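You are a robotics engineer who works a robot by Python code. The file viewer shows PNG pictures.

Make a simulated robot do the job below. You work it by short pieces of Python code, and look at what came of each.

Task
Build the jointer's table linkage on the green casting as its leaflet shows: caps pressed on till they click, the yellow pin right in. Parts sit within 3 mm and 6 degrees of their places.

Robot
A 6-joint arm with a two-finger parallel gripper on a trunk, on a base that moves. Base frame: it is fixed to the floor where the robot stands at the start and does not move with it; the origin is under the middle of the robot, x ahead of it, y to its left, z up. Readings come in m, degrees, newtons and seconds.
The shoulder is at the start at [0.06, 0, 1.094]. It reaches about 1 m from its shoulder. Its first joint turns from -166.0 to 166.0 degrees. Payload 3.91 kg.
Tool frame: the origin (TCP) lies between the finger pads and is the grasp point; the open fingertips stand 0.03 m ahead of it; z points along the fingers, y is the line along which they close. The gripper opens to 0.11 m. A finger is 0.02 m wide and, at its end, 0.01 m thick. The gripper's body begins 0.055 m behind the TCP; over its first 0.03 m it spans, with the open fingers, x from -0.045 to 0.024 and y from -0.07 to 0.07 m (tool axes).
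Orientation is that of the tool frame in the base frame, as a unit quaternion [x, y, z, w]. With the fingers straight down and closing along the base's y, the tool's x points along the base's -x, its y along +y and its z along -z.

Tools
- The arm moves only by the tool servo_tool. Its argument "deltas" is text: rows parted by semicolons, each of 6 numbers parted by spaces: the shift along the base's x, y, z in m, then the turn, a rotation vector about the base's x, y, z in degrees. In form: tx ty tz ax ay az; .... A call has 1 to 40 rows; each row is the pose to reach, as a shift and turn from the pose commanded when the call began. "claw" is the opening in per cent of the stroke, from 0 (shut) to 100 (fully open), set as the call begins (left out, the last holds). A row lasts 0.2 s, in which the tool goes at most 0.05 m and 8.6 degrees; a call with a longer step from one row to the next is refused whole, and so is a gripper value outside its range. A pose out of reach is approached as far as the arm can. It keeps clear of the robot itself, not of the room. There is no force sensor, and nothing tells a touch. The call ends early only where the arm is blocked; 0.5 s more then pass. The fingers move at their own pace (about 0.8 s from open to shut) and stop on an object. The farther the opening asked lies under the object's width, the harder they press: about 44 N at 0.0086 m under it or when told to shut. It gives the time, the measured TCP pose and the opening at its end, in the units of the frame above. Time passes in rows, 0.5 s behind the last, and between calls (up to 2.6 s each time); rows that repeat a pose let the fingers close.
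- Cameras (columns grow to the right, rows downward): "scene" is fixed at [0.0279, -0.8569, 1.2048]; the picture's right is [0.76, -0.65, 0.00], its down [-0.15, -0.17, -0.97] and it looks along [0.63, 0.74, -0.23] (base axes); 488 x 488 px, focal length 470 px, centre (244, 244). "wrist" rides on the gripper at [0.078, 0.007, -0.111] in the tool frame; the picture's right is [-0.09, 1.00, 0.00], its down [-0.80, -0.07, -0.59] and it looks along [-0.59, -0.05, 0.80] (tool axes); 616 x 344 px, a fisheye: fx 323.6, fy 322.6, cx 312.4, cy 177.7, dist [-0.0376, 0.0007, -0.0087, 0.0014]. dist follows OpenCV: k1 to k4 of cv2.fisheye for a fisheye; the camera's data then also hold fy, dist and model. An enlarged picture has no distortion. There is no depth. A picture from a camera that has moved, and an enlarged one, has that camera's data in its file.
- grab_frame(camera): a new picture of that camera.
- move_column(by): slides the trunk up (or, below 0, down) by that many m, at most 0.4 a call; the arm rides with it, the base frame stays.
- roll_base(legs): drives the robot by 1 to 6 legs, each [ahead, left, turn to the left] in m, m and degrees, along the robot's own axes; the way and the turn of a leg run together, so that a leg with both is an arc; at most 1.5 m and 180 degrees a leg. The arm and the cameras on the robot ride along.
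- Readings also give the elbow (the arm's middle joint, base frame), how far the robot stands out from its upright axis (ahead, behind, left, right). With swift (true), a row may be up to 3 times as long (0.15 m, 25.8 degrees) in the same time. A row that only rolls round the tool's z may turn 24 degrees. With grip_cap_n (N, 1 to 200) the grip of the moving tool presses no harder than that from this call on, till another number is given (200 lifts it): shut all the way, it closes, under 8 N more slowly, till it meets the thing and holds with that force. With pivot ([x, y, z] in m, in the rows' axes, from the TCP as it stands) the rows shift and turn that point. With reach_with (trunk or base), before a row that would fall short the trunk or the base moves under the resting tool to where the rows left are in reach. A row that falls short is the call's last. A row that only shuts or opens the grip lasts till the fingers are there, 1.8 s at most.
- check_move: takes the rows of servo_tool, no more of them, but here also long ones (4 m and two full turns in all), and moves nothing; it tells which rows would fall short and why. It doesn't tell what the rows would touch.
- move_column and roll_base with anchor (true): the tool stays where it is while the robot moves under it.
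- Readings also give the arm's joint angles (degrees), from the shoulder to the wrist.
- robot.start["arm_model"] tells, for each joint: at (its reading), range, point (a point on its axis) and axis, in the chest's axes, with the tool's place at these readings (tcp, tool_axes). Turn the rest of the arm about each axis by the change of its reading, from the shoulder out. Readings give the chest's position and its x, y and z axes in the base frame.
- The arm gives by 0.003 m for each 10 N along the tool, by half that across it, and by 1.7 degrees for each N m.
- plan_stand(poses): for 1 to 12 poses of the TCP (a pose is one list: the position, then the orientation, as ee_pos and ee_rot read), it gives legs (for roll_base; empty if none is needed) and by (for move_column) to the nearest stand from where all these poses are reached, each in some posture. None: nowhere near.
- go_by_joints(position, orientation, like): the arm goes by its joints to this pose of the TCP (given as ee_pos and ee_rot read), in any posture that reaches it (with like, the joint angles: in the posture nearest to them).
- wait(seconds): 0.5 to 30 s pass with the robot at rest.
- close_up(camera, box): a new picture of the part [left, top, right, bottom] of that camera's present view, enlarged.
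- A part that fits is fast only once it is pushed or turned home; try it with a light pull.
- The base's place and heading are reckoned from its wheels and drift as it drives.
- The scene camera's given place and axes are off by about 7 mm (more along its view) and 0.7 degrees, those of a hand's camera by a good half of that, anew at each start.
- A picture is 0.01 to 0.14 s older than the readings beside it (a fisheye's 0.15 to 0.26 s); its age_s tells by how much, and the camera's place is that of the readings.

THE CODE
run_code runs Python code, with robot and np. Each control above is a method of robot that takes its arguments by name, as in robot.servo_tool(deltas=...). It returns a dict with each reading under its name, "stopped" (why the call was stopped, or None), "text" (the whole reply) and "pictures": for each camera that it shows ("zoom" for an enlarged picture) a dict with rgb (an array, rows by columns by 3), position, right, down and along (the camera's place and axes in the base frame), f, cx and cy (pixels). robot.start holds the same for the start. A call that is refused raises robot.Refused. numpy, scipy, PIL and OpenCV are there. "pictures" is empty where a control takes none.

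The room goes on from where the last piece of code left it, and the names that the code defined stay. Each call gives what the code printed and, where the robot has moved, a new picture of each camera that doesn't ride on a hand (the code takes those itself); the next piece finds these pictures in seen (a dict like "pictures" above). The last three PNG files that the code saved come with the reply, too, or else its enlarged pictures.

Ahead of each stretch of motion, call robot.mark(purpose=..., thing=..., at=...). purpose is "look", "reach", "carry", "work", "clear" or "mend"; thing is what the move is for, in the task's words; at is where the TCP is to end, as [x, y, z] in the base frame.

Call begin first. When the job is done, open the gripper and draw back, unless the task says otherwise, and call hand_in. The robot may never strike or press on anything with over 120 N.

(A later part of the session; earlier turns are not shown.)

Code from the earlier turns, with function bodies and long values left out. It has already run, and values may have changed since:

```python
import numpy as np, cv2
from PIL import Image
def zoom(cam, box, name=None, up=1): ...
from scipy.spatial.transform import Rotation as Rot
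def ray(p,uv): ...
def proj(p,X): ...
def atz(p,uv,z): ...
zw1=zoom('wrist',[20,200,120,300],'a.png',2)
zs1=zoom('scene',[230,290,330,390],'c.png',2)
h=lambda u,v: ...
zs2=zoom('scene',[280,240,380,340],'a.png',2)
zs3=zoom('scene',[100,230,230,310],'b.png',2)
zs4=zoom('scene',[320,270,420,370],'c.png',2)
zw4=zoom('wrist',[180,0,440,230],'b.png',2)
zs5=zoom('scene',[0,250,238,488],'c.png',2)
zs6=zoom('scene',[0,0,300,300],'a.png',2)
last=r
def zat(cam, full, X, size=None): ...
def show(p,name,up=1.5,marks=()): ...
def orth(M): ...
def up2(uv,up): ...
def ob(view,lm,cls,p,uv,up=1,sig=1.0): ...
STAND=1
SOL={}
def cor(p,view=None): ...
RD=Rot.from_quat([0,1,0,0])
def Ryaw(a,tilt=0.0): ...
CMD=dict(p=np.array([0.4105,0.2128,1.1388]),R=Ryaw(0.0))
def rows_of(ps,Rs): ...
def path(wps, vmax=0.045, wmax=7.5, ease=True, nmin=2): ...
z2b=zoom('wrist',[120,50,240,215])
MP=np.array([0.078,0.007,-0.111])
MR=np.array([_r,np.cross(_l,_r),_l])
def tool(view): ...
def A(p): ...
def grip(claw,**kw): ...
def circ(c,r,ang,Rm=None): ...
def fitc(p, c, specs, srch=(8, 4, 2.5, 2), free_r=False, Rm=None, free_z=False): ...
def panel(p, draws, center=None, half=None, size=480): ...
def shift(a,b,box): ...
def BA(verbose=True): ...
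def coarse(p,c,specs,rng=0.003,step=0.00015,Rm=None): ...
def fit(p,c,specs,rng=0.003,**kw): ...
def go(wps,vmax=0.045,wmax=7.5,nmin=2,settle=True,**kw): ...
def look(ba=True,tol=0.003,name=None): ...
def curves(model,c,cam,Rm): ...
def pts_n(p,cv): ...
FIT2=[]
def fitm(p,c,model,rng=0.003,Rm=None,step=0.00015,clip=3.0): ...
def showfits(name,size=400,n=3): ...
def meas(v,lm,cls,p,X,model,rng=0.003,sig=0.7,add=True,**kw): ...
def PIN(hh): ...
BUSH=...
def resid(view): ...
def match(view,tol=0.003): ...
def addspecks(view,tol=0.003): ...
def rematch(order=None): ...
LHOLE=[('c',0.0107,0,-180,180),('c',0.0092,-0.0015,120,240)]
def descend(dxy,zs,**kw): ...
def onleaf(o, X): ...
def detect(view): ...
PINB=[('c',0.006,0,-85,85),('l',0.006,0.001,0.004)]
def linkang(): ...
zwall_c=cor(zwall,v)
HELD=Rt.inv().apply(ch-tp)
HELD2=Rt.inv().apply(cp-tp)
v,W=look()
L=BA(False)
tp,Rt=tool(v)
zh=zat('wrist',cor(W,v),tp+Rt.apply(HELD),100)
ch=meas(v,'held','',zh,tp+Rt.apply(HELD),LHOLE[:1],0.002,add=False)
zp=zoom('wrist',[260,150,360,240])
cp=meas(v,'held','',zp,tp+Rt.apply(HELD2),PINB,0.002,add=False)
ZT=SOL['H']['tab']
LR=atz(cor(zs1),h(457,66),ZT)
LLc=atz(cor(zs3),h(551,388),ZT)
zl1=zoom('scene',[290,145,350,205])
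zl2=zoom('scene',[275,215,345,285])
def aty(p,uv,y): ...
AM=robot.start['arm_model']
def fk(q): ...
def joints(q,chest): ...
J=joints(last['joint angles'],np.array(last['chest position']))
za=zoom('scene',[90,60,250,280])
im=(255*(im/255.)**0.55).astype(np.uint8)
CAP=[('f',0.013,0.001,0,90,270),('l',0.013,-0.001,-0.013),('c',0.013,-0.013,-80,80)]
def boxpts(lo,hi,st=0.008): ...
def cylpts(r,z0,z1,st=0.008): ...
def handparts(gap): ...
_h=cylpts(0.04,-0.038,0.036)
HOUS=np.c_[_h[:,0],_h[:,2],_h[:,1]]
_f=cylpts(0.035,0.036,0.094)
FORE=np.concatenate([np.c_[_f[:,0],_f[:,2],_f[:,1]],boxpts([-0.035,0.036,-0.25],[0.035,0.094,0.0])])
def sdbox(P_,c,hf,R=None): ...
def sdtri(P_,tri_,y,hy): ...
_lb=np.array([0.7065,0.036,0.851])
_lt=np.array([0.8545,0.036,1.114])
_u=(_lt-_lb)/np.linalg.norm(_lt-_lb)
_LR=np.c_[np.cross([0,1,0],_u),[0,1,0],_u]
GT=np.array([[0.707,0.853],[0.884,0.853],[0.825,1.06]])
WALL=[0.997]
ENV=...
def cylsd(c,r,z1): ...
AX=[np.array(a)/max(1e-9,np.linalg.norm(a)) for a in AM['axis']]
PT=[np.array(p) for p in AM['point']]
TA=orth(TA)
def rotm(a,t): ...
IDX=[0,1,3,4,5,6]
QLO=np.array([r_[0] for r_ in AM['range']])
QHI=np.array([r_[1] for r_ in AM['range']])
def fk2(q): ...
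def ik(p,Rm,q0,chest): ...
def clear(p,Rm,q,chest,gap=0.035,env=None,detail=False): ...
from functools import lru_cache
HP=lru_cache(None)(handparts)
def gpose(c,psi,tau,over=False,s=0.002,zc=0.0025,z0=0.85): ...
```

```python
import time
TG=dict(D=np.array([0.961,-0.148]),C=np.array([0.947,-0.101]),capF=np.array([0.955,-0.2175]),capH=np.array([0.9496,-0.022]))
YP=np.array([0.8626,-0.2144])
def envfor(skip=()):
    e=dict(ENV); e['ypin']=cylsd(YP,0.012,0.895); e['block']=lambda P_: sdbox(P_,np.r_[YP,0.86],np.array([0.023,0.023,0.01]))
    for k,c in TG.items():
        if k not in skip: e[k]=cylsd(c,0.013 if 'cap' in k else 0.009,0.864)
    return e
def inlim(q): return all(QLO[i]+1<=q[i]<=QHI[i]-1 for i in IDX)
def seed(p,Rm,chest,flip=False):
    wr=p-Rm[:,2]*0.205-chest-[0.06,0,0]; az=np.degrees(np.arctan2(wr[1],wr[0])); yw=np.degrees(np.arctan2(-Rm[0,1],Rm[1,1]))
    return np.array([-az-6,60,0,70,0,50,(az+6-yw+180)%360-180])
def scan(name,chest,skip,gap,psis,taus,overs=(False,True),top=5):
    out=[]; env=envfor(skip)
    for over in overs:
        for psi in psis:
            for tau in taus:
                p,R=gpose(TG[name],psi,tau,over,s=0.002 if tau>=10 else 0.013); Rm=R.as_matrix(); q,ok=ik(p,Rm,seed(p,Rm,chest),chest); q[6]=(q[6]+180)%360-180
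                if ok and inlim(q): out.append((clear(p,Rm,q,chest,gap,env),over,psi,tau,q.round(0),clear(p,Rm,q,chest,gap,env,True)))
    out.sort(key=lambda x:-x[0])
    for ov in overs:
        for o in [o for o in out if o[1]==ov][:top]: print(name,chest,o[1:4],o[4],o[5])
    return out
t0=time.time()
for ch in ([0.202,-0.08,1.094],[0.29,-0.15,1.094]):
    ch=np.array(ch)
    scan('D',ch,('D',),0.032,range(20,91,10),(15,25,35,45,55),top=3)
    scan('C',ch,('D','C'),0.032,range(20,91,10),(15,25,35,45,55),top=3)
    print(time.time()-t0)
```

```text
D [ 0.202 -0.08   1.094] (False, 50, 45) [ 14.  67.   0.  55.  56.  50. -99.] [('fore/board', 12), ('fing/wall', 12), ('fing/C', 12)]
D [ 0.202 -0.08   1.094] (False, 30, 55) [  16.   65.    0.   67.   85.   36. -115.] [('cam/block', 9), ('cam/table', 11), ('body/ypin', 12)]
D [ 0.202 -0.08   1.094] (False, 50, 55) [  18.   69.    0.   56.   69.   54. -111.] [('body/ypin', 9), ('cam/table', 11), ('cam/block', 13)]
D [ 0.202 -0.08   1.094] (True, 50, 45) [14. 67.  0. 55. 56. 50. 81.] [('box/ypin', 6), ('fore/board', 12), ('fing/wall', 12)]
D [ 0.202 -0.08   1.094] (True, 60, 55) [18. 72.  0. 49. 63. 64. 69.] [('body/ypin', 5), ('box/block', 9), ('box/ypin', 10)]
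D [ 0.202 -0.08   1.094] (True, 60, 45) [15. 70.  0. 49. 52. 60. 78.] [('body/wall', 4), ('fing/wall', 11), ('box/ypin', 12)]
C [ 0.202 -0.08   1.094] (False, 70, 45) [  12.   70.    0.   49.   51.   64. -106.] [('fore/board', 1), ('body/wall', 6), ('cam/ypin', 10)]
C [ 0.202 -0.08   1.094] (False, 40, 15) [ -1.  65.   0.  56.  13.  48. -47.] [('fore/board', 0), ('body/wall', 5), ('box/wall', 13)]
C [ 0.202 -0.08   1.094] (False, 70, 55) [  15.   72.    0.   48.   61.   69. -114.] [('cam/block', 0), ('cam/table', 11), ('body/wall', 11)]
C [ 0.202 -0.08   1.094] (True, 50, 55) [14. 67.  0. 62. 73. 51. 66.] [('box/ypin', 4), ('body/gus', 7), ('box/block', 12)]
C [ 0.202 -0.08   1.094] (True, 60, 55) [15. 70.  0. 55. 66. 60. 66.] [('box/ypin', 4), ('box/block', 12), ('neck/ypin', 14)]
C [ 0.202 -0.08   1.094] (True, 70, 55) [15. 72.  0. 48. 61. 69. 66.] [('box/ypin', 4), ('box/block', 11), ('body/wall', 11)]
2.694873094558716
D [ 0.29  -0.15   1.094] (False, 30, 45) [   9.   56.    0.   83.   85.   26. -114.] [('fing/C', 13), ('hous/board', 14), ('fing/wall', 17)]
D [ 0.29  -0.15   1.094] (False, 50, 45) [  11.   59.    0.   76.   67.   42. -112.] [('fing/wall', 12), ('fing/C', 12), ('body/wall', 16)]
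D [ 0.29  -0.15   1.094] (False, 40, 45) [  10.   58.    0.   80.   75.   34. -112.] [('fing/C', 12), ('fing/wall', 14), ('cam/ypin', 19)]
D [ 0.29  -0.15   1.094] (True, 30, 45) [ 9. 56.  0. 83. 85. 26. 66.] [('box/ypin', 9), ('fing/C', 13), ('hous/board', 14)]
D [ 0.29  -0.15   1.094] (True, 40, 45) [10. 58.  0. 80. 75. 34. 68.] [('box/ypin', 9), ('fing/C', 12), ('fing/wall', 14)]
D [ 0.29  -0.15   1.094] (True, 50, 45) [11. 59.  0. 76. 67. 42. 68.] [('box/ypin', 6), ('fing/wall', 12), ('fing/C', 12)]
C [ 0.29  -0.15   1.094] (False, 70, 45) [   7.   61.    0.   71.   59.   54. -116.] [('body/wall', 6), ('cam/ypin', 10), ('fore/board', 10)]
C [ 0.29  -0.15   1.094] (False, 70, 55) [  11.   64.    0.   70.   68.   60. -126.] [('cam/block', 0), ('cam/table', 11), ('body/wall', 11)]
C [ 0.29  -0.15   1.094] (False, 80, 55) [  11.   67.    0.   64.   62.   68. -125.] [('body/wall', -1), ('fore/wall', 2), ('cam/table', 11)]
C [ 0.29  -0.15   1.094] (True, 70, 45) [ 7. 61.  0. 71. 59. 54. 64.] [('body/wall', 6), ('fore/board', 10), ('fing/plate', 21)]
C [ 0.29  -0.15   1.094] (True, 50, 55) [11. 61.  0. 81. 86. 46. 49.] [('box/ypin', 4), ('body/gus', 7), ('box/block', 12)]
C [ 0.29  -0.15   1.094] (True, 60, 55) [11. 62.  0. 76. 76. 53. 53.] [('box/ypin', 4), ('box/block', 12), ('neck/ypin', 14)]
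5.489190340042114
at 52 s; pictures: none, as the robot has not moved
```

```python
t0=time.time()
for ch in ([0.29,-0.23,1.094],[0.29,-0.23,1.125],[0.29,-0.08,1.125],[0.29,0.03,1.125],[0.22,-0.35,1.094]):
    ch=np.array(ch); print('---')
    scan('D',ch,('D',),0.03,range(-20,91,10),(0,5,10,20,30,35,40,45,50),top=2)
    scan('C',ch,('D','C'),0.03,range(-20,91,10),(0,5,10,20,30,35,40,45,50),top=2)
    scan('capF',ch,('D','C','capF'),0.04,range(-20,91,10),(0,5,10,20,30,40),top=1,overs=(False,))
    scan('capH',ch,('D','C','capF','capH'),0.04,range(-30,91,10),(0,3,6,10,20,30,40,50,60),top=2)
print(time.time()-t0)
```

```text
.094] (False, 70, 45) [  -1.   61.    0.   72.   62.   48. -113.] [('body/wall', 6), ('cam/ypin', 10), ('fore/board', 16)]
C [ 0.29  -0.23   1.094] (True, 60, 50) [ 1. 60.  0. 77. 76. 43. 60.] [('box/ypin', 14), ('body/gus', 17), ('fing/plate', 20)]
C [ 0.29  -0.23   1.094] (True, 70, 50) [ 1. 62.  0. 72. 68. 51. 61.] [('body/wall', 9), ('box/ypin', 13), ('box/block', 19)]
capF [ 0.29  -0.23   1.094] (False, 40, 30) [  1.  56.   0.  78.  42.  29. -75.] [('fing/wall', 17), ('body/wall', 19), ('body/ypin', 24)]
capH [ 0.29  -0.23   1.094] (False, 60, 50) [  -8.   60.    0.   76.   80.   38. -117.] [('body/gus', -1), ('fore/board', -1), ('hous/board', 7)]
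capH [ 0.29  -0.23   1.094] (False, 0, 3) [-26.  62.   0.  65.  -2.  51.  27.] [('fore/board', -2), ('box/wall', 10), ('hous/wall', 11)]
capH [ 0.29  -0.23   1.094] (True, 60, 50) [-8. 60.  0. 76. 80. 38. 63.] [('body/gus', -1), ('fore/board', -1), ('box/gus', 0)]
capH [ 0.29  -0.23   1.094] (True, 70, 60) [-3. 65.  0. 72. 83. 53. 52.] [('body/gus', -2), ('fore/board', -1), ('body/wall', 9)]
---
D [ 0.29  -0.23   1.125] (False, 50, 50) [   5.   63.    0.   77.   84.   39. -125.] [('fing/wall', 14), ('cam/block', 14), ('fing/C', 14)]
D [ 0.29  -0.23   1.125] (False, 50, 45) [   3.   62.    0.   77.   76.   35. -115.] [('fing/C', 13), ('fing/wall', 13), ('body/wall', 16)]
D [ 0.29  -0.23   1.125] (True, 40, 40) [-1. 60.  0. 79. 73. 25. 77.] [('fing/C', 12), ('fore/board', 14), ('fing/wall', 14)]
D [ 0.29  -0.23   1.125] (True, 50, 40) [ 0. 61.  0. 76. 66. 33. 75.] [('body/wall', 11), ('fing/C', 12), ('fing/wall', 12)]
C [ 0.29  -0.23   1.125] (False, 70, 50) [   1.   65.    0.   71.   70.   51. -122.] [('cam/block', 7), ('body/wall', 9), ('cam/ypin', 12)]
C [ 0.29  -0.23   1.125] (False, 70, 45) [  -1.   64.    0.   71.   64.   47. -116.] [('body/wall', 6), ('cam/ypin', 10), ('cam/block', 19)]
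C [ 0.29  -0.23   1.125] (True, 60, 50) [ 1. 64.  0. 76. 79. 43. 56.] [('box/ypin', 14), ('body/gus', 17), ('fing/plate', 20)]
C [ 0.29  -0.23   1.125] (True, 60, 45) [-1. 62.  0. 76. 72. 40. 64.] [('fore/board', 13), ('body/gus', 15), ('body/wall', 17)]
capF [ 0.29  -0.23   1.125] (False, 40, 30) [  1.  59.   0.  77.  46.  28. -79.] [('fing/wall', 17), ('body/wall', 19), ('body/ypin', 24)]
capH [ 0.29  -0.23   1.125] (False, 60, 30) [-17.  61.   0.  72.  42.  31. -76.] [('fore/board', -1), ('body/wall', 0), ('fing/wall', 14)]
capH [ 0.29  -0.23   1.125] (False, 70, 50) [  -7.   66.    0.   70.   74.   46. -119.] [('body/gus', -1), ('fore/board', -1), ('body/wall', 4)]
capH [ 0.29  -0.23   1.125] (True, 60, 30) [-17.  61.   0.  72.  42.  31. 104.] [('fore/board', -1), ('body/wall', 0), ('fing/wall', 14)]
capH [ 0.29  -0.23   1.125] (True, 70, 50) [-7. 66.  0. 70. 74. 46. 61.] [('body/gus', -1), ('fore/board', -1), ('body/wall', 4)]
---
D [ 0.29  -0.08   1.125] (False, 50, 50) [  20.   65.    0.   71.   71.   50. -122.] [('fing/wall', 14), ('cam/block', 14), ('fing/C', 14)]
D [ 0.29  -0.08   1.125] (False, 50, 45) [  18.   64.    0.   71.   65.   46. -116.] [('fing/C', 13), ('fing/wall', 13), ('body/wall', 16)]
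D [ 0.29  -0.08   1.125] (True, 50, 40) [15. 63.  0. 71. 58. 44. 72.] [('body/wall', 11), ('fing/C', 12), ('fing/wall', 12)]
D [ 0.29  -0.08   1.125] (True, 30, 45) [16. 61.  0. 79. 82. 31. 63.] [('box/ypin', 9), ('hous/board', 12), ('fing/C', 14)]
C [ 0.29  -0.08   1.125] (False, 70, 50) [  16.   67.    0.   66.   61.   61. -124.] [('cam/block', 7), ('body/wall', 9), ('cam/ypin', 12)]
C [ 0.29  -0.08   1.125] (False, 70, 45) [  14.   66.    0.   67.   56.   58. -120.] [('body/wall', 6), ('fore/board', 6), ('cam/ypin', 10)]
C [ 0.29  -0.08   1.125] (True, 60, 50) [16. 65.  0. 71. 68. 53. 56.] [('box/ypin', 14), ('fore/board', 15), ('body/gus', 17)]
C [ 0.29  -0.08   1.125] (True, 70, 50) [16. 67.  0. 66. 61. 61. 56.] [('body/wall', 9), ('box/ypin', 13), ('fore/board', 17)]
capF [ 0.29  -0.08   1.125] (False, 30, 30) [ 16.  61.   0.  74.  43.  31. -81.] [('fore/board', 18), ('fing/wall', 20), ('body/ypin', 26)]
capH [ 0.29  -0.08   1.125] (False, 10, 0) [-12.  63.   0.  69.  -0.  48.   2.] [('fore/board', -1), ('box/wall', 2), ('hous/wall', 5)]
capH [ 0.29  -0.08   1.125] (False, 0, 0) [-12.  63.   0.  69.  -0.  48.  12.] [('fore/board', -1), ('hous/wall', 5), ('box/wall', 5)]
capH [ 0.29  -0.08   1.125] (True, 70, 50) [ 8. 66.  0. 69. 65. 56. 57.] [('body/gus', -1), ('fore/board', -1), ('body/wall', 4)]
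capH [ 0.29  -0.08   1.125] (True, 50, 30) [-2. 59.  0. 76. 46. 31. 95.] [('fore/board', -1), ('hous/board', -1), ('hous/gus', 9)]
---
D [0.29  0.03  1.125] (False, 50, 50) [  29.   69.    0.   62.   62.   58. -118.] [('fing/wall', 14), ('cam/block', 14), ('fing/C', 14)]
D [0.29  0.03  1.125] (False, 50, 45) [  27.   67.    0.   62.   57.   55. -114.] [('fing/C', 13), ('fing/wall', 13), ('fore/board', 16)]
D [0.29  0.03  1.125] (True, 40, 45) [27. 65.  0. 67. 63. 47. 68.] [('box/ypin', 9), ('fore/board', 10), ('fing/C', 13)]
D [0.29  0.03  1.125] (True, 60, 50) [29. 71.  0. 56. 57. 67. 61.] [('body/wall', 8), ('box/ypin', 10), ('fing/wall', 13)]
C [0.29  0.03  1.125] (False, 10, 0) [  6.  64.   0.  67.  -0.  49. -16.] [('cam/gus', 3), ('fore/board', 6), ('box/wall', 7)]
C [0.29  0.03  1.125] (False, 20, 0) [  6.  64.   0.  67.  -0.  49. -26.] [('box/wall', 3), ('fore/board', 6), ('fore/wall', 8)]
C [0.29  0.03  1.125] (True, 60, 50) [26. 68.  0. 63. 60. 62. 58.] [('fore/board', 1), ('box/ypin', 14), ('body/gus', 17)]
C [0.29  0.03  1.125] (True, 60, 30) [18. 64.  0. 66. 39. 51. 77.] [('fore/board', -1), ('body/wall', 5), ('body/gus', 13)]
capF [0.29  0.03  1.125] (False, 40, 30) [ 27.  66.   0.  61.  38.  48. -92.] [('fing/wall', 17), ('body/wall', 19), ('fore/board', 22)]
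capH [0.29  0.03  1.125] (False, 0, 0) [-1. 63.  0. 69. -0. 48.  1.] [('box/wall', 5), ('fore/board', 5), ('hous/wall', 11)]
capH [0.29  0.03  1.125] (False, 10, 0) [-1. 63.  0. 69. -0. 48. -9.] [('box/wall', 2), ('fore/board', 5), ('hous/wall', 11)]
capH [0.29  0.03  1.125] (True, 60, 50) [19. 66.  0. 69. 65. 56. 57.] [('fore/board', -2), ('body/gus', -1), ('box/gus', 0)]
capH [0.29  0.03  1.125] (True, 60, 40) [15. 64.  0. 70. 55. 50. 67.] [('fore/board', -2), ('hous/board', 5), ('body/gus', 5)]
---
D [ 0.22  -0.35   1.094] (False, 50, 50) [  -9.   64.    0.   65.   75.   32. -102.] [('fing/wall', 14), ('cam/block', 14), ('fing/C', 14)]
D [ 0.22  -0.35   1.094] (False, 50, 45) [-11.  63.   0.  64.  63.  30. -90.] [('fing/C', 13), ('fing/wall', 13), ('body/wall', 16)]
D [ 0.22  -0.35   1.094] (True, 60, 50) [-7. 66.  0. 61. 69. 41. 77.] [('body/wall', 8), ('box/ypin', 10), ('fing/wall', 13)]
D [ 0.22  -0.35   1.094] (True, 50, 45) [-11.  63.   0.  64.  63.  30.  90.] [('box/ypin', 6), ('fing/C', 13), ('fing/wall', 13)]
C [ 0.22  -0.35   1.094] (False, 70, 50) [ -11.   67.    0.   57.   65.   47. -103.] [('cam/block', 7), ('body/wall', 9), ('cam/ypin', 12)]
C [ 0.22  -0.35   1.094] (False, 70, 45) [-12.  67.   0.  57.  57.  45. -96.] [('fore/board', 5), ('body/wall', 6), ('cam/ypin', 10)]
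C [ 0.22  -0.35   1.094] (True, 60, 50) [-12.  65.   0.  62.  71.  37.  78.] [('box/ypin', 14), ('fore/board', 16), ('body/gus', 17)]
C [ 0.22  -0.35   1.094] (True, 70, 50) [-11.  67.   0.  57.  65.  47.  77.] [('body/wall', 9), ('box/ypin', 13), ('box/block', 19)]
capF [ 0.22  -0.35   1.094] (False, 40, 30) [-11.  61.   0.  66.  29.  29. -51.] [('fing/wall', 17), ('body/wall', 19), ('fore/board', 20)]
capH [ 0.22  -0.35   1.094] (False, -20, 3) [-32.  76.   0.  32.  -3.  70.  53.] [('fore/board', -2), ('box/wall', 3), ('hous/wall', 8)]
capH [ 0.22  -0.35   1.094] (False, 30, 6) [-31.  73.   0.  38.  -0.  63.   1.] [('fore/board', -2), ('cam/gus', 0), ('box/wall', 6)]
capH [ 0.22  -0.35   1.094] (True, 70, 60) [-14.  71.   0.  55.  80.  47.  68.] [('body/gus', -2), ('fore/board', 0), ('body/wall', 9)]
capH [ 0.22  -0.35   1.094] (True, 70, 50) [-18.  69.   0.  53.  64.  42.  84.] [('fore/board', -2), ('body/gus', -1), ('body/wall', 4)]
61.96147108078003
at 52 s; pictures: none, as the robot has not moved
```

```python
zsh2=zoom('scene',[60,280,180,400]); show(zsh2,'a.png',1.5)
ch=np.array([0.287,-0.13,1.094])
scan('D',ch,('D',),0.03,range(35,61,5),(38,41,44,47,50),overs=(True,),top=4)
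scan('C',ch,('D','C'),0.03,range(50,71,5),(44,47,50,53),overs=(True,),top=4)
for nm,c in (('pinR',[0.6205,-0.006]),('pinL',[0.6157,0.184])):
    for psi in (50,60,70,80,90,100):
        p,R=gpose(c,psi,47,True,z0=0.8816+0.03); Rm=R.as_matrix(); q,ok=ik(p,Rm,seed(p,Rm,ch),ch); q[6]=(q[6]+180)%360-180
        print(nm,psi,ok,inlim(q),q.round(0),clear(p,Rm,q,ch,0.03,None,True),(p-Rm[:,2]*0.205).round(3))
```

```text
D [ 0.287 -0.13   1.094] (True, 50, 41) [11. 59.  0. 74. 60. 41. 75.] [('fing/C', 12), ('body/wall', 12), ('fing/wall', 12)]
D [ 0.287 -0.13   1.094] (True, 45, 41) [10. 58.  0. 76. 62. 37. 76.] [('fing/C', 12), ('fing/wall', 13), ('fore/board', 14)]
D [ 0.287 -0.13   1.094] (True, 35, 44) [11. 57.  0. 80. 75. 31. 71.] [('box/ypin', 11), ('fing/C', 13), ('fore/board', 14)]
D [ 0.287 -0.13   1.094] (True, 40, 44) [11. 58.  0. 78. 71. 35. 71.] [('box/ypin', 10), ('fing/C', 12), ('fing/wall', 15)]
C [ 0.287 -0.13   1.094] (True, 60, 50) [11. 61.  0. 74. 69. 51. 59.] [('box/ypin', 14), ('fore/board', 17), ('body/gus', 17)]
C [ 0.287 -0.13   1.094] (True, 65, 50) [11. 62.  0. 72. 66. 55. 59.] [('box/ypin', 13), ('body/wall', 15), ('fore/board', 19)]
C [ 0.287 -0.13   1.094] (True, 55, 50) [11. 60.  0. 77. 73. 47. 59.] [('body/gus', 11), ('box/ypin', 14), ('fore/board', 15)]
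C [ 0.287 -0.13   1.094] (True, 65, 47) [10. 61.  0. 72. 63. 53. 62.] [('fore/board', 10), ('body/wall', 13), ('box/ypin', 19)]
pinR 50 True True [ 11.  42.   0. 135. 116.  45.   4.] [('fing/board', 88), ('fing/plate', 90), ('box/table', 104)] [ 0.513 -0.134  1.082]
pinR 60 True True [ 10.  40.   0. 130. 101.  44.  14.] [('fing/board', 86), ('fing/plate', 88), ('box/table', 104)] [ 0.537 -0.151  1.082]
pinR 70 True True [  8.  39.   0. 125.  87.  46.  22.] [('fing/board', 84), ('fing/plate', 87), ('body/board', 96)] [ 0.563 -0.163  1.082]
pinR 80 True True [  6.  39.   0. 121.  76.  49.  26.] [('body/board', 83), ('fing/board', 83), ('body/gus', 85)] [ 0.591 -0.171  1.082]
pinR 90 True True [  4.  40.   0. 117.  67.  52.  29.] [('body/board', 71), ('body/gus', 73), ('fing/board', 82)] [ 0.62  -0.173  1.082]
pinR 100 True True [  1.  41.   0. 114.  59.  56.  31.] [('body/board', 60), ('body/gus', 66), ('fing/board', 81)] [ 0.65  -0.171  1.082]
pinL 50 True False [-64.  42.   0. 129.  17. -38. 176.] [('fing/board', 92), ('fing/plate', 94), ('fing/gus', 94)] [0.508 0.056 1.082]
pinL 60 True True [-31.  41.   0. 125. 141.  35.  12.] [('fing/board', 90), ('fing/gus', 92), ('fing/plate', 92)] [0.532 0.039 1.082]
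pinL 70 True True [-29.  40.   0. 120. 121.  34.  24.] [('fing/board', 88), ('fing/gus', 90), ('fing/plate', 90)] [0.559 0.027 1.082]
pinL 80 True True [-29.  40.   0. 116. 104.  36.  33.] [('body/board', 87), ('fing/board', 87), ('fing/plate', 89)] [0.587 0.019 1.082]
pinL 90 True True [-29.  40.   0. 112.  90.  40.  40.] [('body/board', 75), ('fing/board', 86), ('fing/plate', 89)] [0.616 0.017 1.082]
pinL 100 True True [-29.  41.   0. 108.  78.  45.  43.] [('body/board', 65), ('body/gus', 77), ('fing/board', 86)] [0.645 0.019 1.082]
at 52 s; pictures: a.png
```

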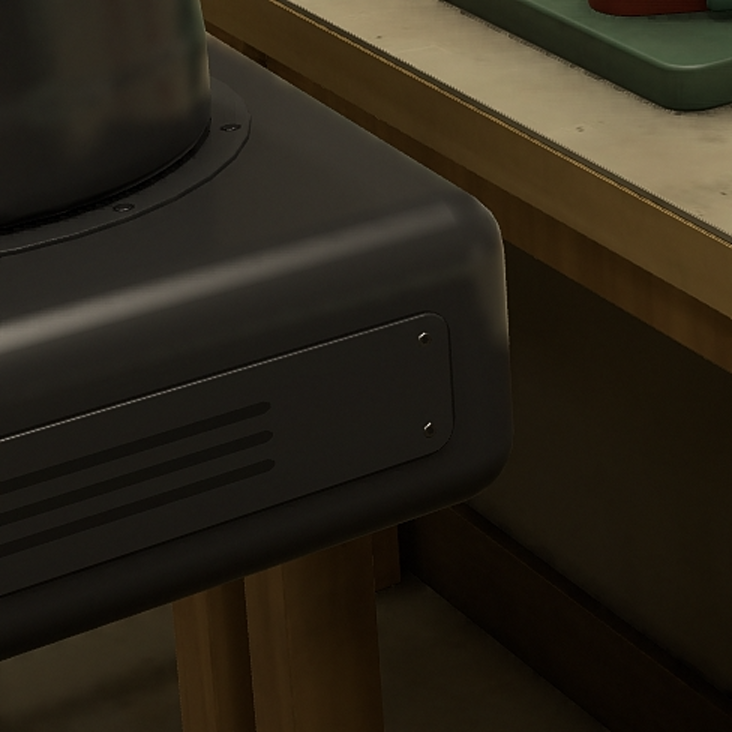

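```python
qs=cor(zsh2); print('shelf front',atz(qs,up2((215,37),1.5),0.914),atz(qs,up2((470,192),1.5),0.914),'bottom',aty(qs,up2((450,505),1.5),-0.195),aty(qs,up2((506,300),1.5),-0.185))
robot.mark(purpose='clear', thing='red link', at=(CMD['p']+[0,0,0.06]).tolist())
grip(47)
go([(CMD['p']+[0,0,0.06],None)],settle=False)
before=dict(last)
```

```text
shelf front [ 0.3618 -0.0347  0.914 ] [ 0.3627 -0.1987  0.914 ] bottom [ 0.3533 -0.195   0.8237] [ 0.3786 -0.185   0.8735]
t 53.2 cmd [0.5798 0.0155 0.8987] err mm [ 0.7 -0.  -0.8] rot [-0.22  0.06  0.01] gap 0.0513 trunk [-0.509, 0.031] q [-28.0, 39.7, 0.0, 118.2, -0.2, 22.2, 56.7]
t 54.1 cmd [0.5798 0.0155 0.9587] err mm [0.6 2.3 2. ] rot [-0.11  0.03  0.01] gap 0.0513 trunk [-0.509, 0.031] q [-28.2, 29.4, 0.0, 117.0, -0.1, 33.5, 56.9]
at 54 s; pictures: scene
```

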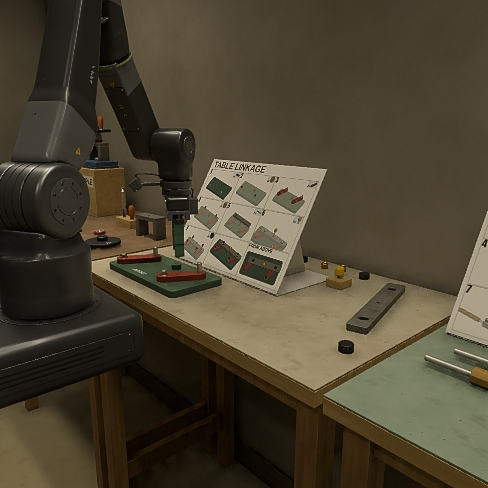

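```python
robot.mark(purpose='reach', thing='brass bush', at=(CMD['p']+[0.085,-0.05,0]).tolist())
def roll(leg):
    global last, STAND
    b0=np.array(last['robot x, y, heading']); c0=np.array(last['chest position'])
    r=robot.roll_base(legs=[leg]); last=r; b1=np.array(r['robot x, y, heading']); print(r['text'])
    Q=Rot.from_euler('z',b1[2]-b0[2],degrees=True); CMD['p']=Q.apply(CMD['p']-[b0[0],b0[1],0])+[b1[0],b1[1],0]; CMD['R']=Q*CMD['R']
    SOL['B'][STAND+1]=SOL['B'].get(STAND,np.zeros(3)).copy(); STAND+=1; print('cmd',CMD['p'])
roll([0.085,-0.05,0])
v,W=look(name='b.png'); L=BA(); tp,Rt=tool(v); print('tool',tp,tp-CMD['p'],np.degrees((Rt*RD.inv()).as_rotvec()))
```

```text
time_s: 55.5
ee_pos: [0.6635, -0.0337, 0.9604]
ee_rot: [0.246, 0.969, -0.002, 0.0]
finger_gap: 0.0513
joint angles: [-28.2, 29.6, 0.0, 117.0, -0.1, 33.5, 56.8]
elbow: [0.4974, -0.0505, 1.4902]
trunk travel left (down, up): [-0.509, 0.031]
robot x, y, heading: [0.2886, -0.1293, 0.2]
stands out: [0.427, 0.28, 0.28, 0.28]
chest position: [0.2873, -0.13, 1.0943]
chest axes: [[1.0, -0.0001, -0.0008], [0.0001, 1.0, -0.0004], [0.0008, 0.0004, 1.0]]
cmd [ 0.6673 -0.0334  0.9587]
W23 specks (17, 20, array([-2.4,  0.2]))
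dw [ 3.5162 -1.0061  0.0032] [0.0249 0.32   0.2894] ds [ 5.4282 -3.2042  3.1293] [-0.9082 -0.2155 -0.1466] B {0: [-0.0009, -0.0016, 0.002], 2: [-0.0028, -0.0005, 0.0011]}
H {'bar': 0.8639, 'boss': 0.8813, 'bush': 0.8637, 'cap': 0.8631, 'link': 0.8639, 'lpin': 0.8873, 'pin2': 0.9047, 'post': 0.8916, 'tab': 0.8499} sd tab 0.0003
n 420 med 0.12 nbig 0 [] tool res max 1.9
tool [ 0.6619 -0.0331  0.96  ] [-0.0054  0.0003  0.0013] [ -0.2055   0.0866 -28.5932]
at 56 s; pictures: scene, b.png
```

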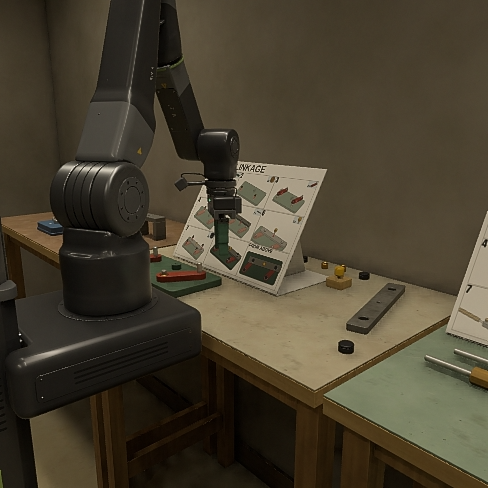

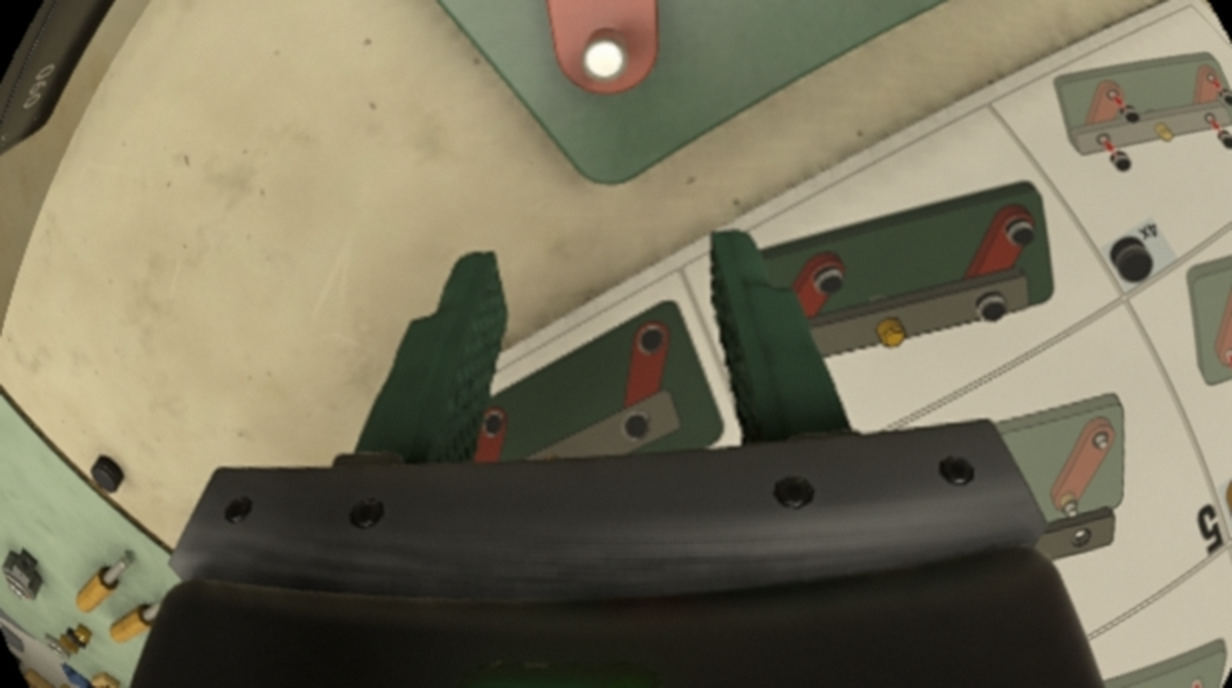

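```python
CMD['p']=tp-[0.001,0.0005,0.001]; CMD['R']=Ryaw(-28.5)
zp=zat('wrist',cor(W,v),[0.6205,-0.006,0.9],80); meas(v,'pinR','pin2',zp,[0.6205,-0.006,0.9048],[('f',0.006,0.0015,0,90,270),('l',0.006,-0.002,-0.02)],0.002); FIT2.clear()
def chest():
    B=SOL['B'].get(STAND,np.zeros(3)); return Rot.from_rotvec([0,0,B[2]]).apply(last['chest position'])+[B[0],B[1],0]
def sim(ps,Rs,env,gap=0.03,q0=None,ch=None,p0=None,R0=None,show_all=False):
    q=np.array(last['joint angles'] if q0 is None else q0,float); ch=chest() if ch is None else ch; pp=CMD['p'] if p0 is None else p0; RR=CMD['R'] if R0 is None else R0; worst=[]; mq=0
    for i,(p,R) in enumerate(zip(ps,Rs)):
        qo=q.copy(); best=None
        for k in (0.5,1.0):
            pi=pp+(p-pp)*k; Ri=(Rot.from_rotvec((R*RR.inv()).as_rotvec()*k)*RR).as_matrix(); q,ok=ik(pi,Ri,q,ch); c=clear(pi,Ri,q,ch,gap,env,True)
            if best is None or c[0][1]<best[0][1]: best=c
        mq=max(mq,np.abs(q-qo).max()); worst.append((best[0][1],i,best))
        if show_all or not ok or not inlim(q): print(i,p.round(3),ok,inlim(q),q.round(0),best)
        pp,RR=p,R
    print('rows',len(ps),'max joint step',round(mq,1),'worst',sorted(worst)[0],'end',worst[-1][2],q.round(0)); return q
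pD,RDg=gpose(TG['D'],46,43,True); fD=np.array([np.cos(np.radians(46)),np.sin(np.radians(46)),0])
def Rmix(a,b,k): return Rot.from_rotvec((b*a.inv()).as_rotvec()*k)*a
hovD=pD-fD*0.025+[0,-0.008,0.035]
wp=[([0.70,-0.2,1.0],Rmix(CMD['R'],RDg,0.3)),([0.80,-0.31,0.99],Rmix(CMD['R'],RDg,0.75)),([0.885,-0.265,0.955],RDg),(hovD,RDg)]
ps,Rs=path(wp); q=sim(ps,Rs,envfor(('D',)),show_all=True); print(pD,hovD)
print(robot.check_move(deltas=rows_of(ps,Rs))['text'])
```

```text
W23 pinR [ 0.6204 -0.006   0.9048] (0.19, 61, 64)
0 [ 0.664 -0.055  0.965] True True [-24.  28.   0. 117.   3.  34.  53.] [('fing/board', 58), ('body/board', 72), ('box/board', 76)]
1 [ 0.671 -0.097  0.978] True True [-14.  26.   0. 116.   8.  37.  46.] [('fing/board', 57), ('fing/gus', 66), ('body/board', 69)]
2 [ 0.68  -0.137  0.989] True True [ -5.  26.   0. 113.  12.  41.  41.] [('fing/board', 54), ('body/board', 63), ('fing/gus', 63)]
3 [ 0.689 -0.171  0.997] True True [  3.  26.   0. 110.  16.  45.  37.] [('fing/board', 48), ('body/board', 57), ('box/board', 76)]
4 [ 0.699 -0.199  1.   ] True True [  9.  27.   0. 106.  19.  49.  36.] [('fing/board', 42), ('body/board', 55), ('box/board', 90)]
5 [ 0.711 -0.222  1.   ] True True [ 14.  29.   0. 103.  23.  51.  36.] [('fing/board', 43), ('body/board', 59), ('box/board', 95)]
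6 [ 0.723 -0.245  0.999] True True [ 19.  32.   0. 100.  26.  54.  37.] [('fing/board', 47), ('body/board', 65), ('box/board', 112)]
7 [ 0.737 -0.266  0.998] True True [22. 34.  0. 96. 29. 56. 39.] [('fing/board', 60), ('body/board', 78), ('fing/ypin', 123)]
8 [ 0.752 -0.285  0.996] True True [25. 36.  0. 92. 32. 58. 42.] [('fing/board', 78), ('body/board', 100), ('fing/ypin', 119)]
9 [ 0.768 -0.299  0.994] True True [28. 39.  0. 89. 35. 60. 45.] [('fing/board', 97), ('fing/ypin', 115), ('cam/board', 120)]
10 [ 0.786 -0.308  0.992] True True [29. 40.  0. 86. 38. 60. 50.] [('fing/board', 104), ('fing/ypin', 112), ('fing/block', 120)]
11 [ 0.803 -0.31   0.989] True True [29. 42.  0. 85. 41. 60. 55.] [('fing/board', 106), ('fing/ypin', 109), ('fing/block', 118)]
12 [ 0.82  -0.306  0.985] True True [29. 43.  0. 84. 45. 58. 59.] [('fing/ypin', 95), ('fing/block', 102), ('fing/board', 104)]
13 [ 0.838 -0.298  0.978] True True [28. 45.  0. 83. 49. 56. 64.] [('fing/ypin', 78), ('fing/block', 87), ('fing/board', 102)]
14 [ 0.859 -0.285  0.968] True True [27. 46.  0. 82. 54. 53. 68.] [('fing/ypin', 56), ('fing/block', 72), ('body/board', 83)]
15 [ 0.89  -0.26   0.952] True True [23. 49.  0. 81. 57. 49. 72.] [('fing/ypin', 32), ('fing/block', 53), ('body/board', 62)]
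16 [ 0.913 -0.226  0.935] True True [19. 52.  0. 79. 60. 46. 73.] [('fing/ypin', 27), ('fing/block', 45), ('body/board', 55)]
17 [ 0.927 -0.198  0.922] True True [16. 53.  0. 78. 61. 43. 74.] [('fing/capF', 29), ('fing/wall', 38), ('fing/ypin', 40)]
18 [ 0.933 -0.185  0.916] True True [14. 54.  0. 78. 62. 42. 74.] [('fing/capF', 27), ('fing/wall', 35), ('body/wall', 41)]
rows 19 max joint step 9.6 worst (27, 16, [('fing/ypin', 27), ('fing/block', 45), ('body/board', 55)]) end [('fing/capF', 27), ('fing/wall', 35), ('body/wall', 41)] [14. 54.  0. 78. 62. 42. 74.]
[ 0.9505 -0.1589  0.8813] [ 0.9331 -0.1849  0.9163]
every row is in reach
at 56 s; pictures: scene, 391_zoom.png
```

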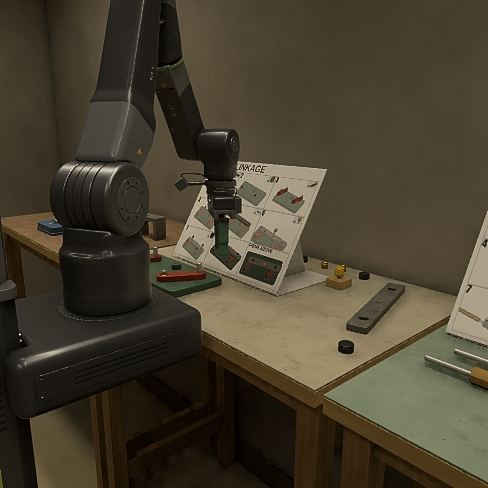

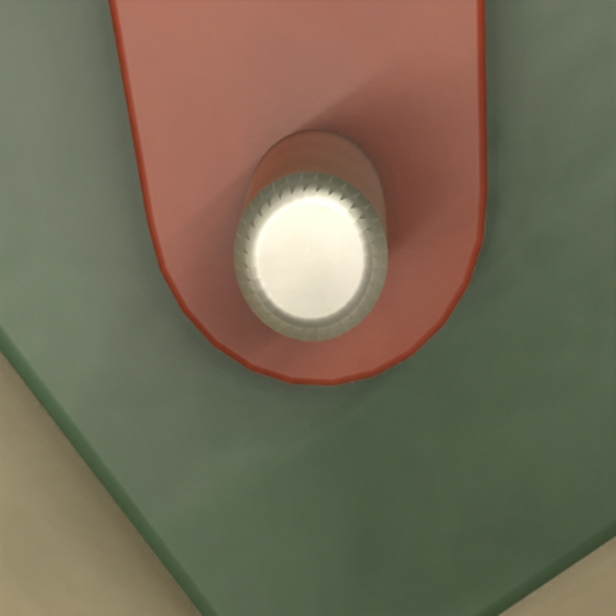

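```python
print('neighbour leaflet',atz(cor(zw1,'W0'),h(795,788),0.85))
robot.mark(purpose='reach', thing='brass bush', at=hovD.tolist())
go(wp,claw=28)
v,W=look(name='b.png'); L=BA(); tp,Rt=tool(v); print('tool',tp,tp-CMD['p'],np.degrees((Rt*CMD['R'].inv()).as_rotvec()))
zs=zoom('scene',[230,120,430,320]); show(zs,'c.png',2)
```

```text
neighbour leaflet [ 0.8058 -0.5054  0.85  ]
t 60.6 cmd [ 0.9331 -0.1849  0.9163] err mm [ 3.1 -0.8 -0.5] rot [ 0.17  0.14 -0.  ] gap 0.0304 trunk [-0.509, 0.031] q [14.2, 54.0, 0.0, 77.8, 61.7, 42.5, 74.2]
W24 specks (0, 7, array([0., 0.]))
dw [ 3.5162 -1.0061  0.0032] [0.0249 0.32   0.2894] ds [ 5.4282 -3.2042  3.1293] [-0.9082 -0.2155 -0.1466] B {0: [-0.0009, -0.0016, 0.002], 2: [-0.0028, -0.0005, 0.0011]}
H {'bar': 0.8639, 'boss': 0.8813, 'bush': 0.8637, 'cap': 0.8631, 'link': 0.8639, 'lpin': 0.8873, 'pin2': 0.9047, 'post': 0.8916, 'tab': 0.8499} sd tab 0.0003
n 421 med 0.12 nbig 0 [] tool res max 1.9
tool [ 0.9331 -0.1855  0.9167] [-0.     -0.0006  0.0004] [0.2318 0.2733 0.0987]
at 61 s; pictures: scene, b.png, c.png
```

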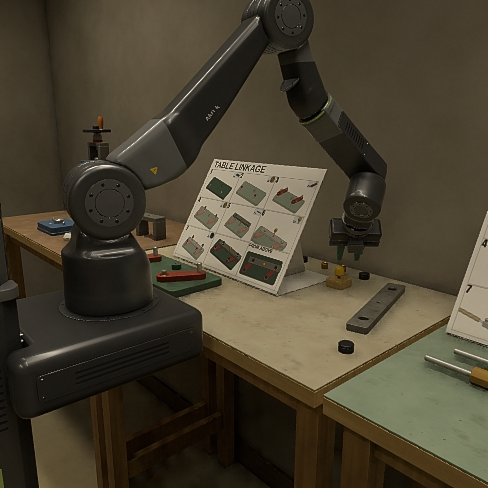

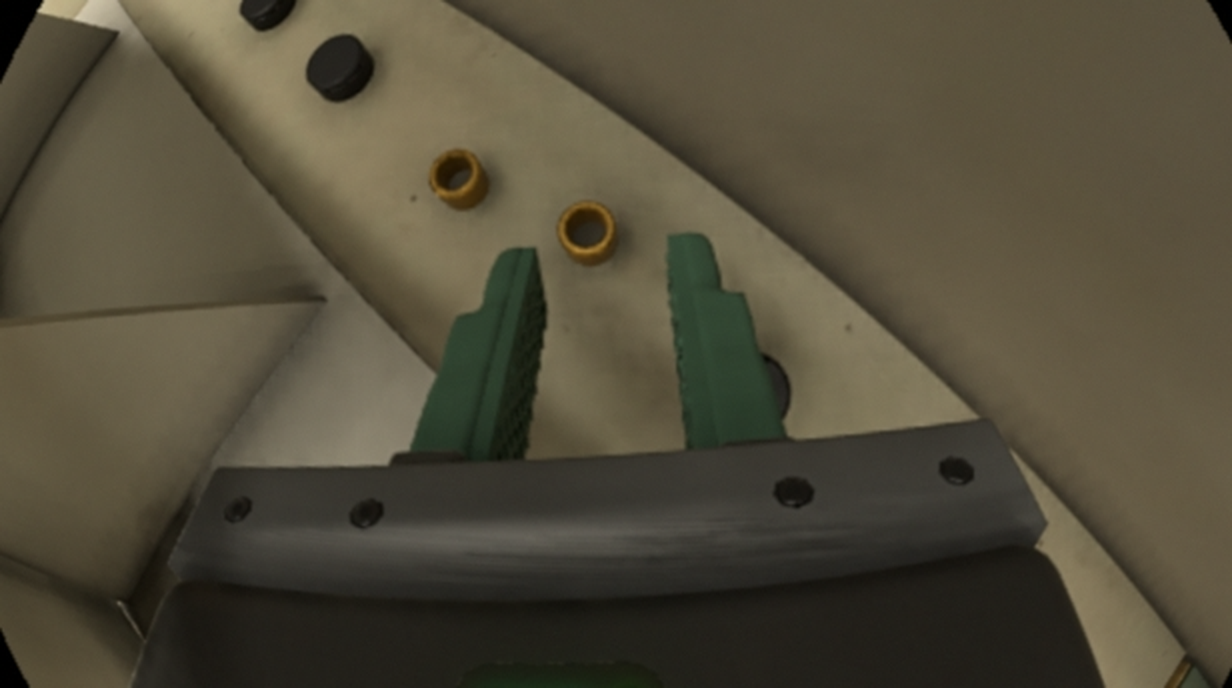

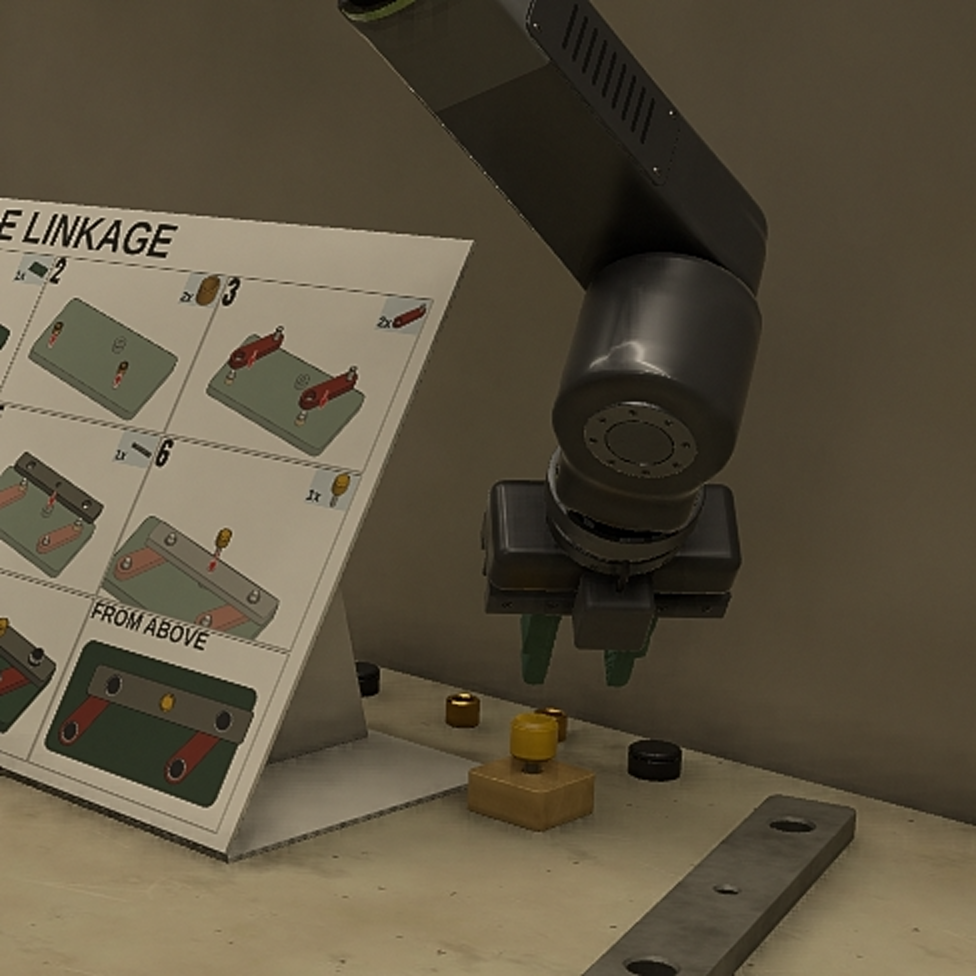

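```python
q=cor(W,v)
XD=atz(q,h(587,229),0.8637); XC=atz(q,h(456,176),0.8637); XH=atz(q,h(333,65),0.863); XI=atz(q,h(264,5),0.863); print(XD,XC,XH,XI)
BUSHT=[('c',0.0069,0,-180,180),('c',0.0081,0,-180,180),('c',0.009,-0.0129,-60,60)]
zD=zat('wrist',q,XD,70); meas(v,'bushD','bush',zD,XD,BUSHT)
zC=zat('wrist',q,XC,70); meas(v,'bushC','bush',zC,XC,BUSHT)
zH=zat('wrist',q,XH,70); meas(v,'capH','cap',zH,XH,CAP)
zI=zat('wrist',q,XI,70); meas(v,'capI','cap',zI,XI,CAP[1:],0.008)
ob('S','capH','cap',zl2,proj(cor(zl2),[0.9496,-0.0219,0.863]),1,1.5)
L=BA(); q=cor(W,v); tp,Rt=tool(v); print('tool',tp,tp-CMD['p'])
for k in ['bushD','bushC','capH','capI','capF']: print(k,L[k])
print('back edge',[atz(q,h(*u),0.85) for u in [(443,0),(700,178),(978,417),(1185,650)]])
print('gusset foot',atz(q,h(327,299),0.853),atz(q,h(120,32),0.853),'plate edge',atz(q,h(436,375),0.853),atz(q,h(120,3),0.853))
print('gusset edge',aty(q,h(0,321),atz(q,h(327,299),0.853)[1]))
showfits('a.png',300,4)
zz=zoom('wrist',[0,0,200,200]); show(zz,'b.png',1.5)
```

```text
[ 0.9579 -0.1492  0.8637] [ 0.9438 -0.1034  0.8637] [ 0.9455 -0.0249  0.863 ] [0.9463 0.0402 0.863 ]
W24 bushD [ 0.958  -0.149   0.8637] (0.23, 167, 168)
W24 bushC [ 0.9441 -0.102   0.8637] (0.19, 142, 168)
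W24 capH [ 0.9469 -0.023   0.863 ] (0.2, 93, 96)
W24 capI [0.9488 0.0476 0.863 ] (0.23, 52, 60)
dw [ 3.5186 -1.0146  0.0312] [0.0259 0.3183 0.291 ] ds [ 5.6211 -3.4991  3.4495] [-0.9301 -0.2275 -0.1282] B {0: [-0.0008, -0.0016, 0.002], 2: [-0.0023, -0.0006, 0.0011]}
H {'bar': 0.8638, 'boss': 0.8813, 'bush': 0.8638, 'cap': 0.8632, 'link': 0.8639, 'lpin': 0.8872, 'pin2': 0.9047, 'post': 0.8916, 'tab': 0.8499} sd tab 0.0003
n 426 med 0.12 nbig 0 [] tool res max 1.9
tool [ 0.9341 -0.1856  0.9167] [ 0.001  -0.0007  0.0005]
bushD [ 0.959  -0.1491  0.8638]
bushC [ 0.9452 -0.1021  0.8638]
capH [ 0.9479 -0.0232  0.8632]
capI [0.9498 0.0474 0.8632]
capF [ 0.9541 -0.2178  0.8632]
back edge [array([ 0.997 , -0.0297,  0.85  ]), array([ 0.9991, -0.161 ,  0.85  ]), array([ 1.0025, -0.2855,  0.85  ]), array([ 1.0074, -0.4604,  0.85  ])]
gusset foot [ 0.8834 -0.0911  0.853 ] [0.8838 0.1602 0.853 ] plate edge [ 0.8928 -0.1412  0.853 ] [0.8939 0.1912 0.853 ]
gusset edge [ 0.8483 -0.0911  0.9761]
at 61 s; pictures: a.png, b.png
```

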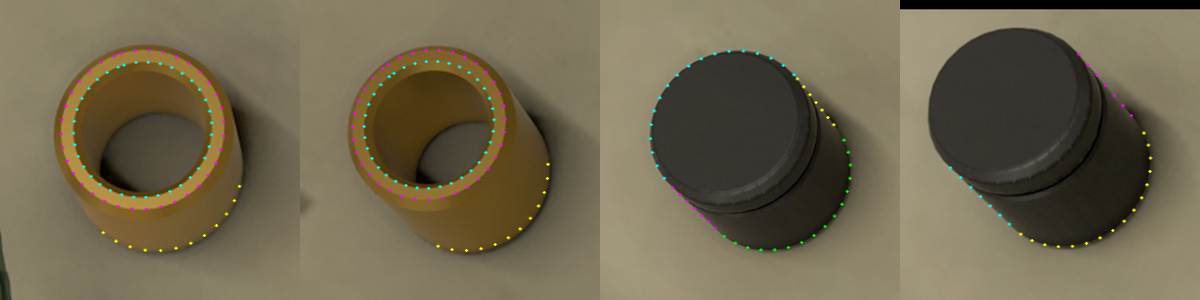

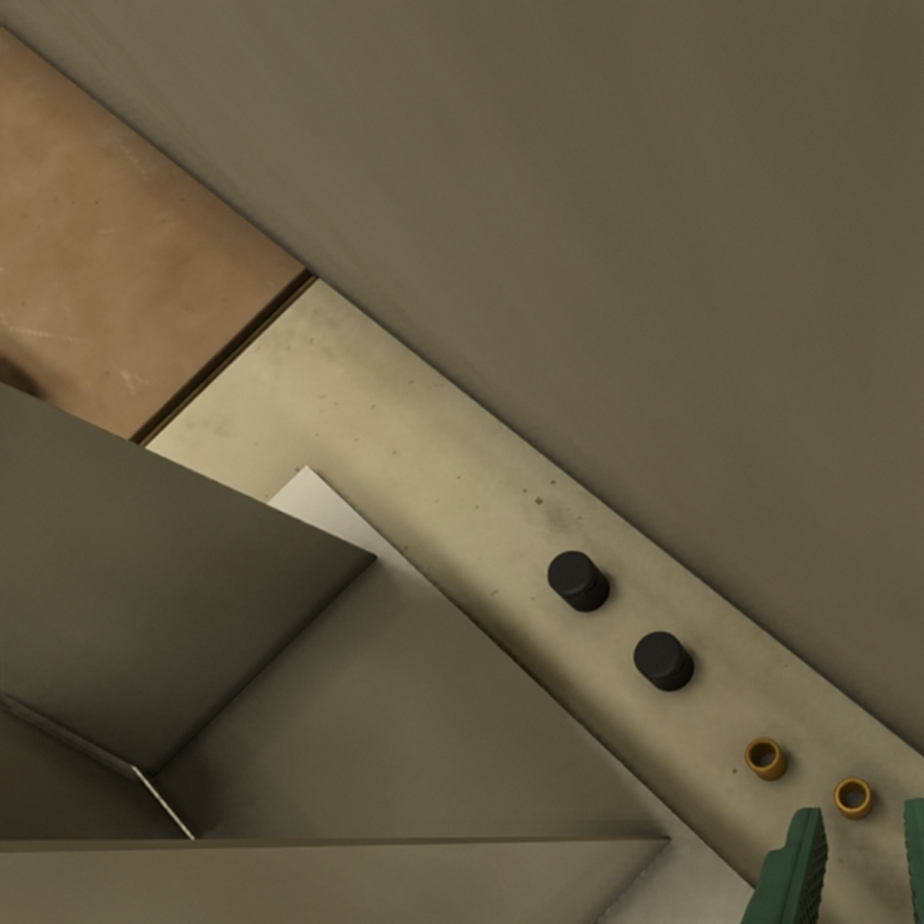

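```python
WALLV=[cor(zoom('wrist',[330,0,560,150]),v),cor(zz,v)]
_hp=handparts
def handparts2(gap):
    d=_hp(gap); d['body']=boxpts([-0.024,-0.057,-0.105],[0.024,0.057,-0.055]); d['box']=boxpts([-0.045,-0.02,-0.108],[-0.024,0.02,-0.066]); return d
HP=lru_cache(None)(handparts2)
TG.update(D=L['bushD'][:2],C=L['bushC'][:2],capH=L['capH'][:2],capI=L['capI'][:2],capF=L['capF'][:2]); WALL[0]=0.9955
OFF=tp-CMD['p']
pD,RDg=gpose(TG['D'],46,43,True,s=0.0015,zc=0.003)
wp=[(A(pD)+[-0.003,-0.003,0.012],RDg),(A(pD),RDg)]
ps,Rs=path(wp,vmax=0.02); sim(ps,Rs,envfor(('D',)))
robot.mark(purpose='reach', thing='brass bush', at=pD.tolist())
go(wp,vmax=0.02)
v,W=look(name='b.png'); L=BA(False); q=cor(W,v)
zD=zat('wrist',q,L['bushD'],90); meas(v,'bushD','bush',zD,L['bushD'],BUSHT)
zC=zat('wrist',q,L['bushC'],70); meas(v,'bushC','bush',zC,L['bushC'],BUSHT)
zH=zat('wrist',q,L['capH'],70); meas(v,'capH','cap',zH,L['capH'],CAP)
L=BA(); tp,Rt=tool(v); print('tool',tp,tp-CMD['p'],np.degrees((Rt*CMD['R'].inv()).as_rotvec()),'corner',tp+Rt.apply([-0.01,0,0.03]),'bush',L['bushD'],Rt.inv().apply(L['bushD']-tp))
showfits('a.png',300,4)
zs=zoom('scene',[270,150,400,300]); show(zs,'c.png',2)
```

```text
rows 4 max joint step 1.9 worst (10, 3, [('box/ypin', 10), ('fing/C', 11), ('fing/wall', 14)]) end [('box/ypin', 10), ('fing/C', 11), ('fing/wall', 14)] [11. 58.  0. 76. 66. 39. 72.]
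t 61.9 cmd [ 0.9479 -0.1589  0.8813] err mm [ 3.1 -0.3  2.3] rot [0.21 0.23 0.19] gap 0.0304 trunk [-0.509, 0.031] q [11.3, 58.4, 0.0, 75.8, 64.9, 39.6, 72.4]
W25 specks (4, 4, array([ 0.7, -2.2]))
W25 bushD [ 0.9588 -0.1488  0.8638] (0.38, 168, 168)
W25 bushC [ 0.9451 -0.1019  0.8638] (0.22, 154, 168)
W25 capH [ 0.9479 -0.0229  0.8632] (0.22, 85, 96)
dw [ 3.5151 -1.0122  0.03  ] [0.0282 0.3209 0.2867] ds [ 5.8121 -3.3375  3.7539] [-0.9218 -0.2412 -0.1298] B {0: [-0.0008, -0.0016, 0.002], 2: [-0.002, -0.0006, 0.0007]}
H {'bar': 0.8638, 'boss': 0.8813, 'bush': 0.8638, 'cap': 0.8632, 'link': 0.8639, 'lpin': 0.8873, 'pin2': 0.9048, 'post': 0.8916, 'tab': 0.8499} sd tab 0.0003
n 437 med 0.12 nbig 0 [] tool res max 1.9
tool [ 0.9491 -0.1595  0.8835] [ 0.0013 -0.0006  0.0022] [0.2363 0.2363 0.0683] corner [ 0.9581 -0.1499  0.8547] bush [ 0.9589 -0.1488  0.8638] [-0.0029 -0.0003  0.0243]
at 62 s; pictures: scene, b.png, a.png, c.png
```

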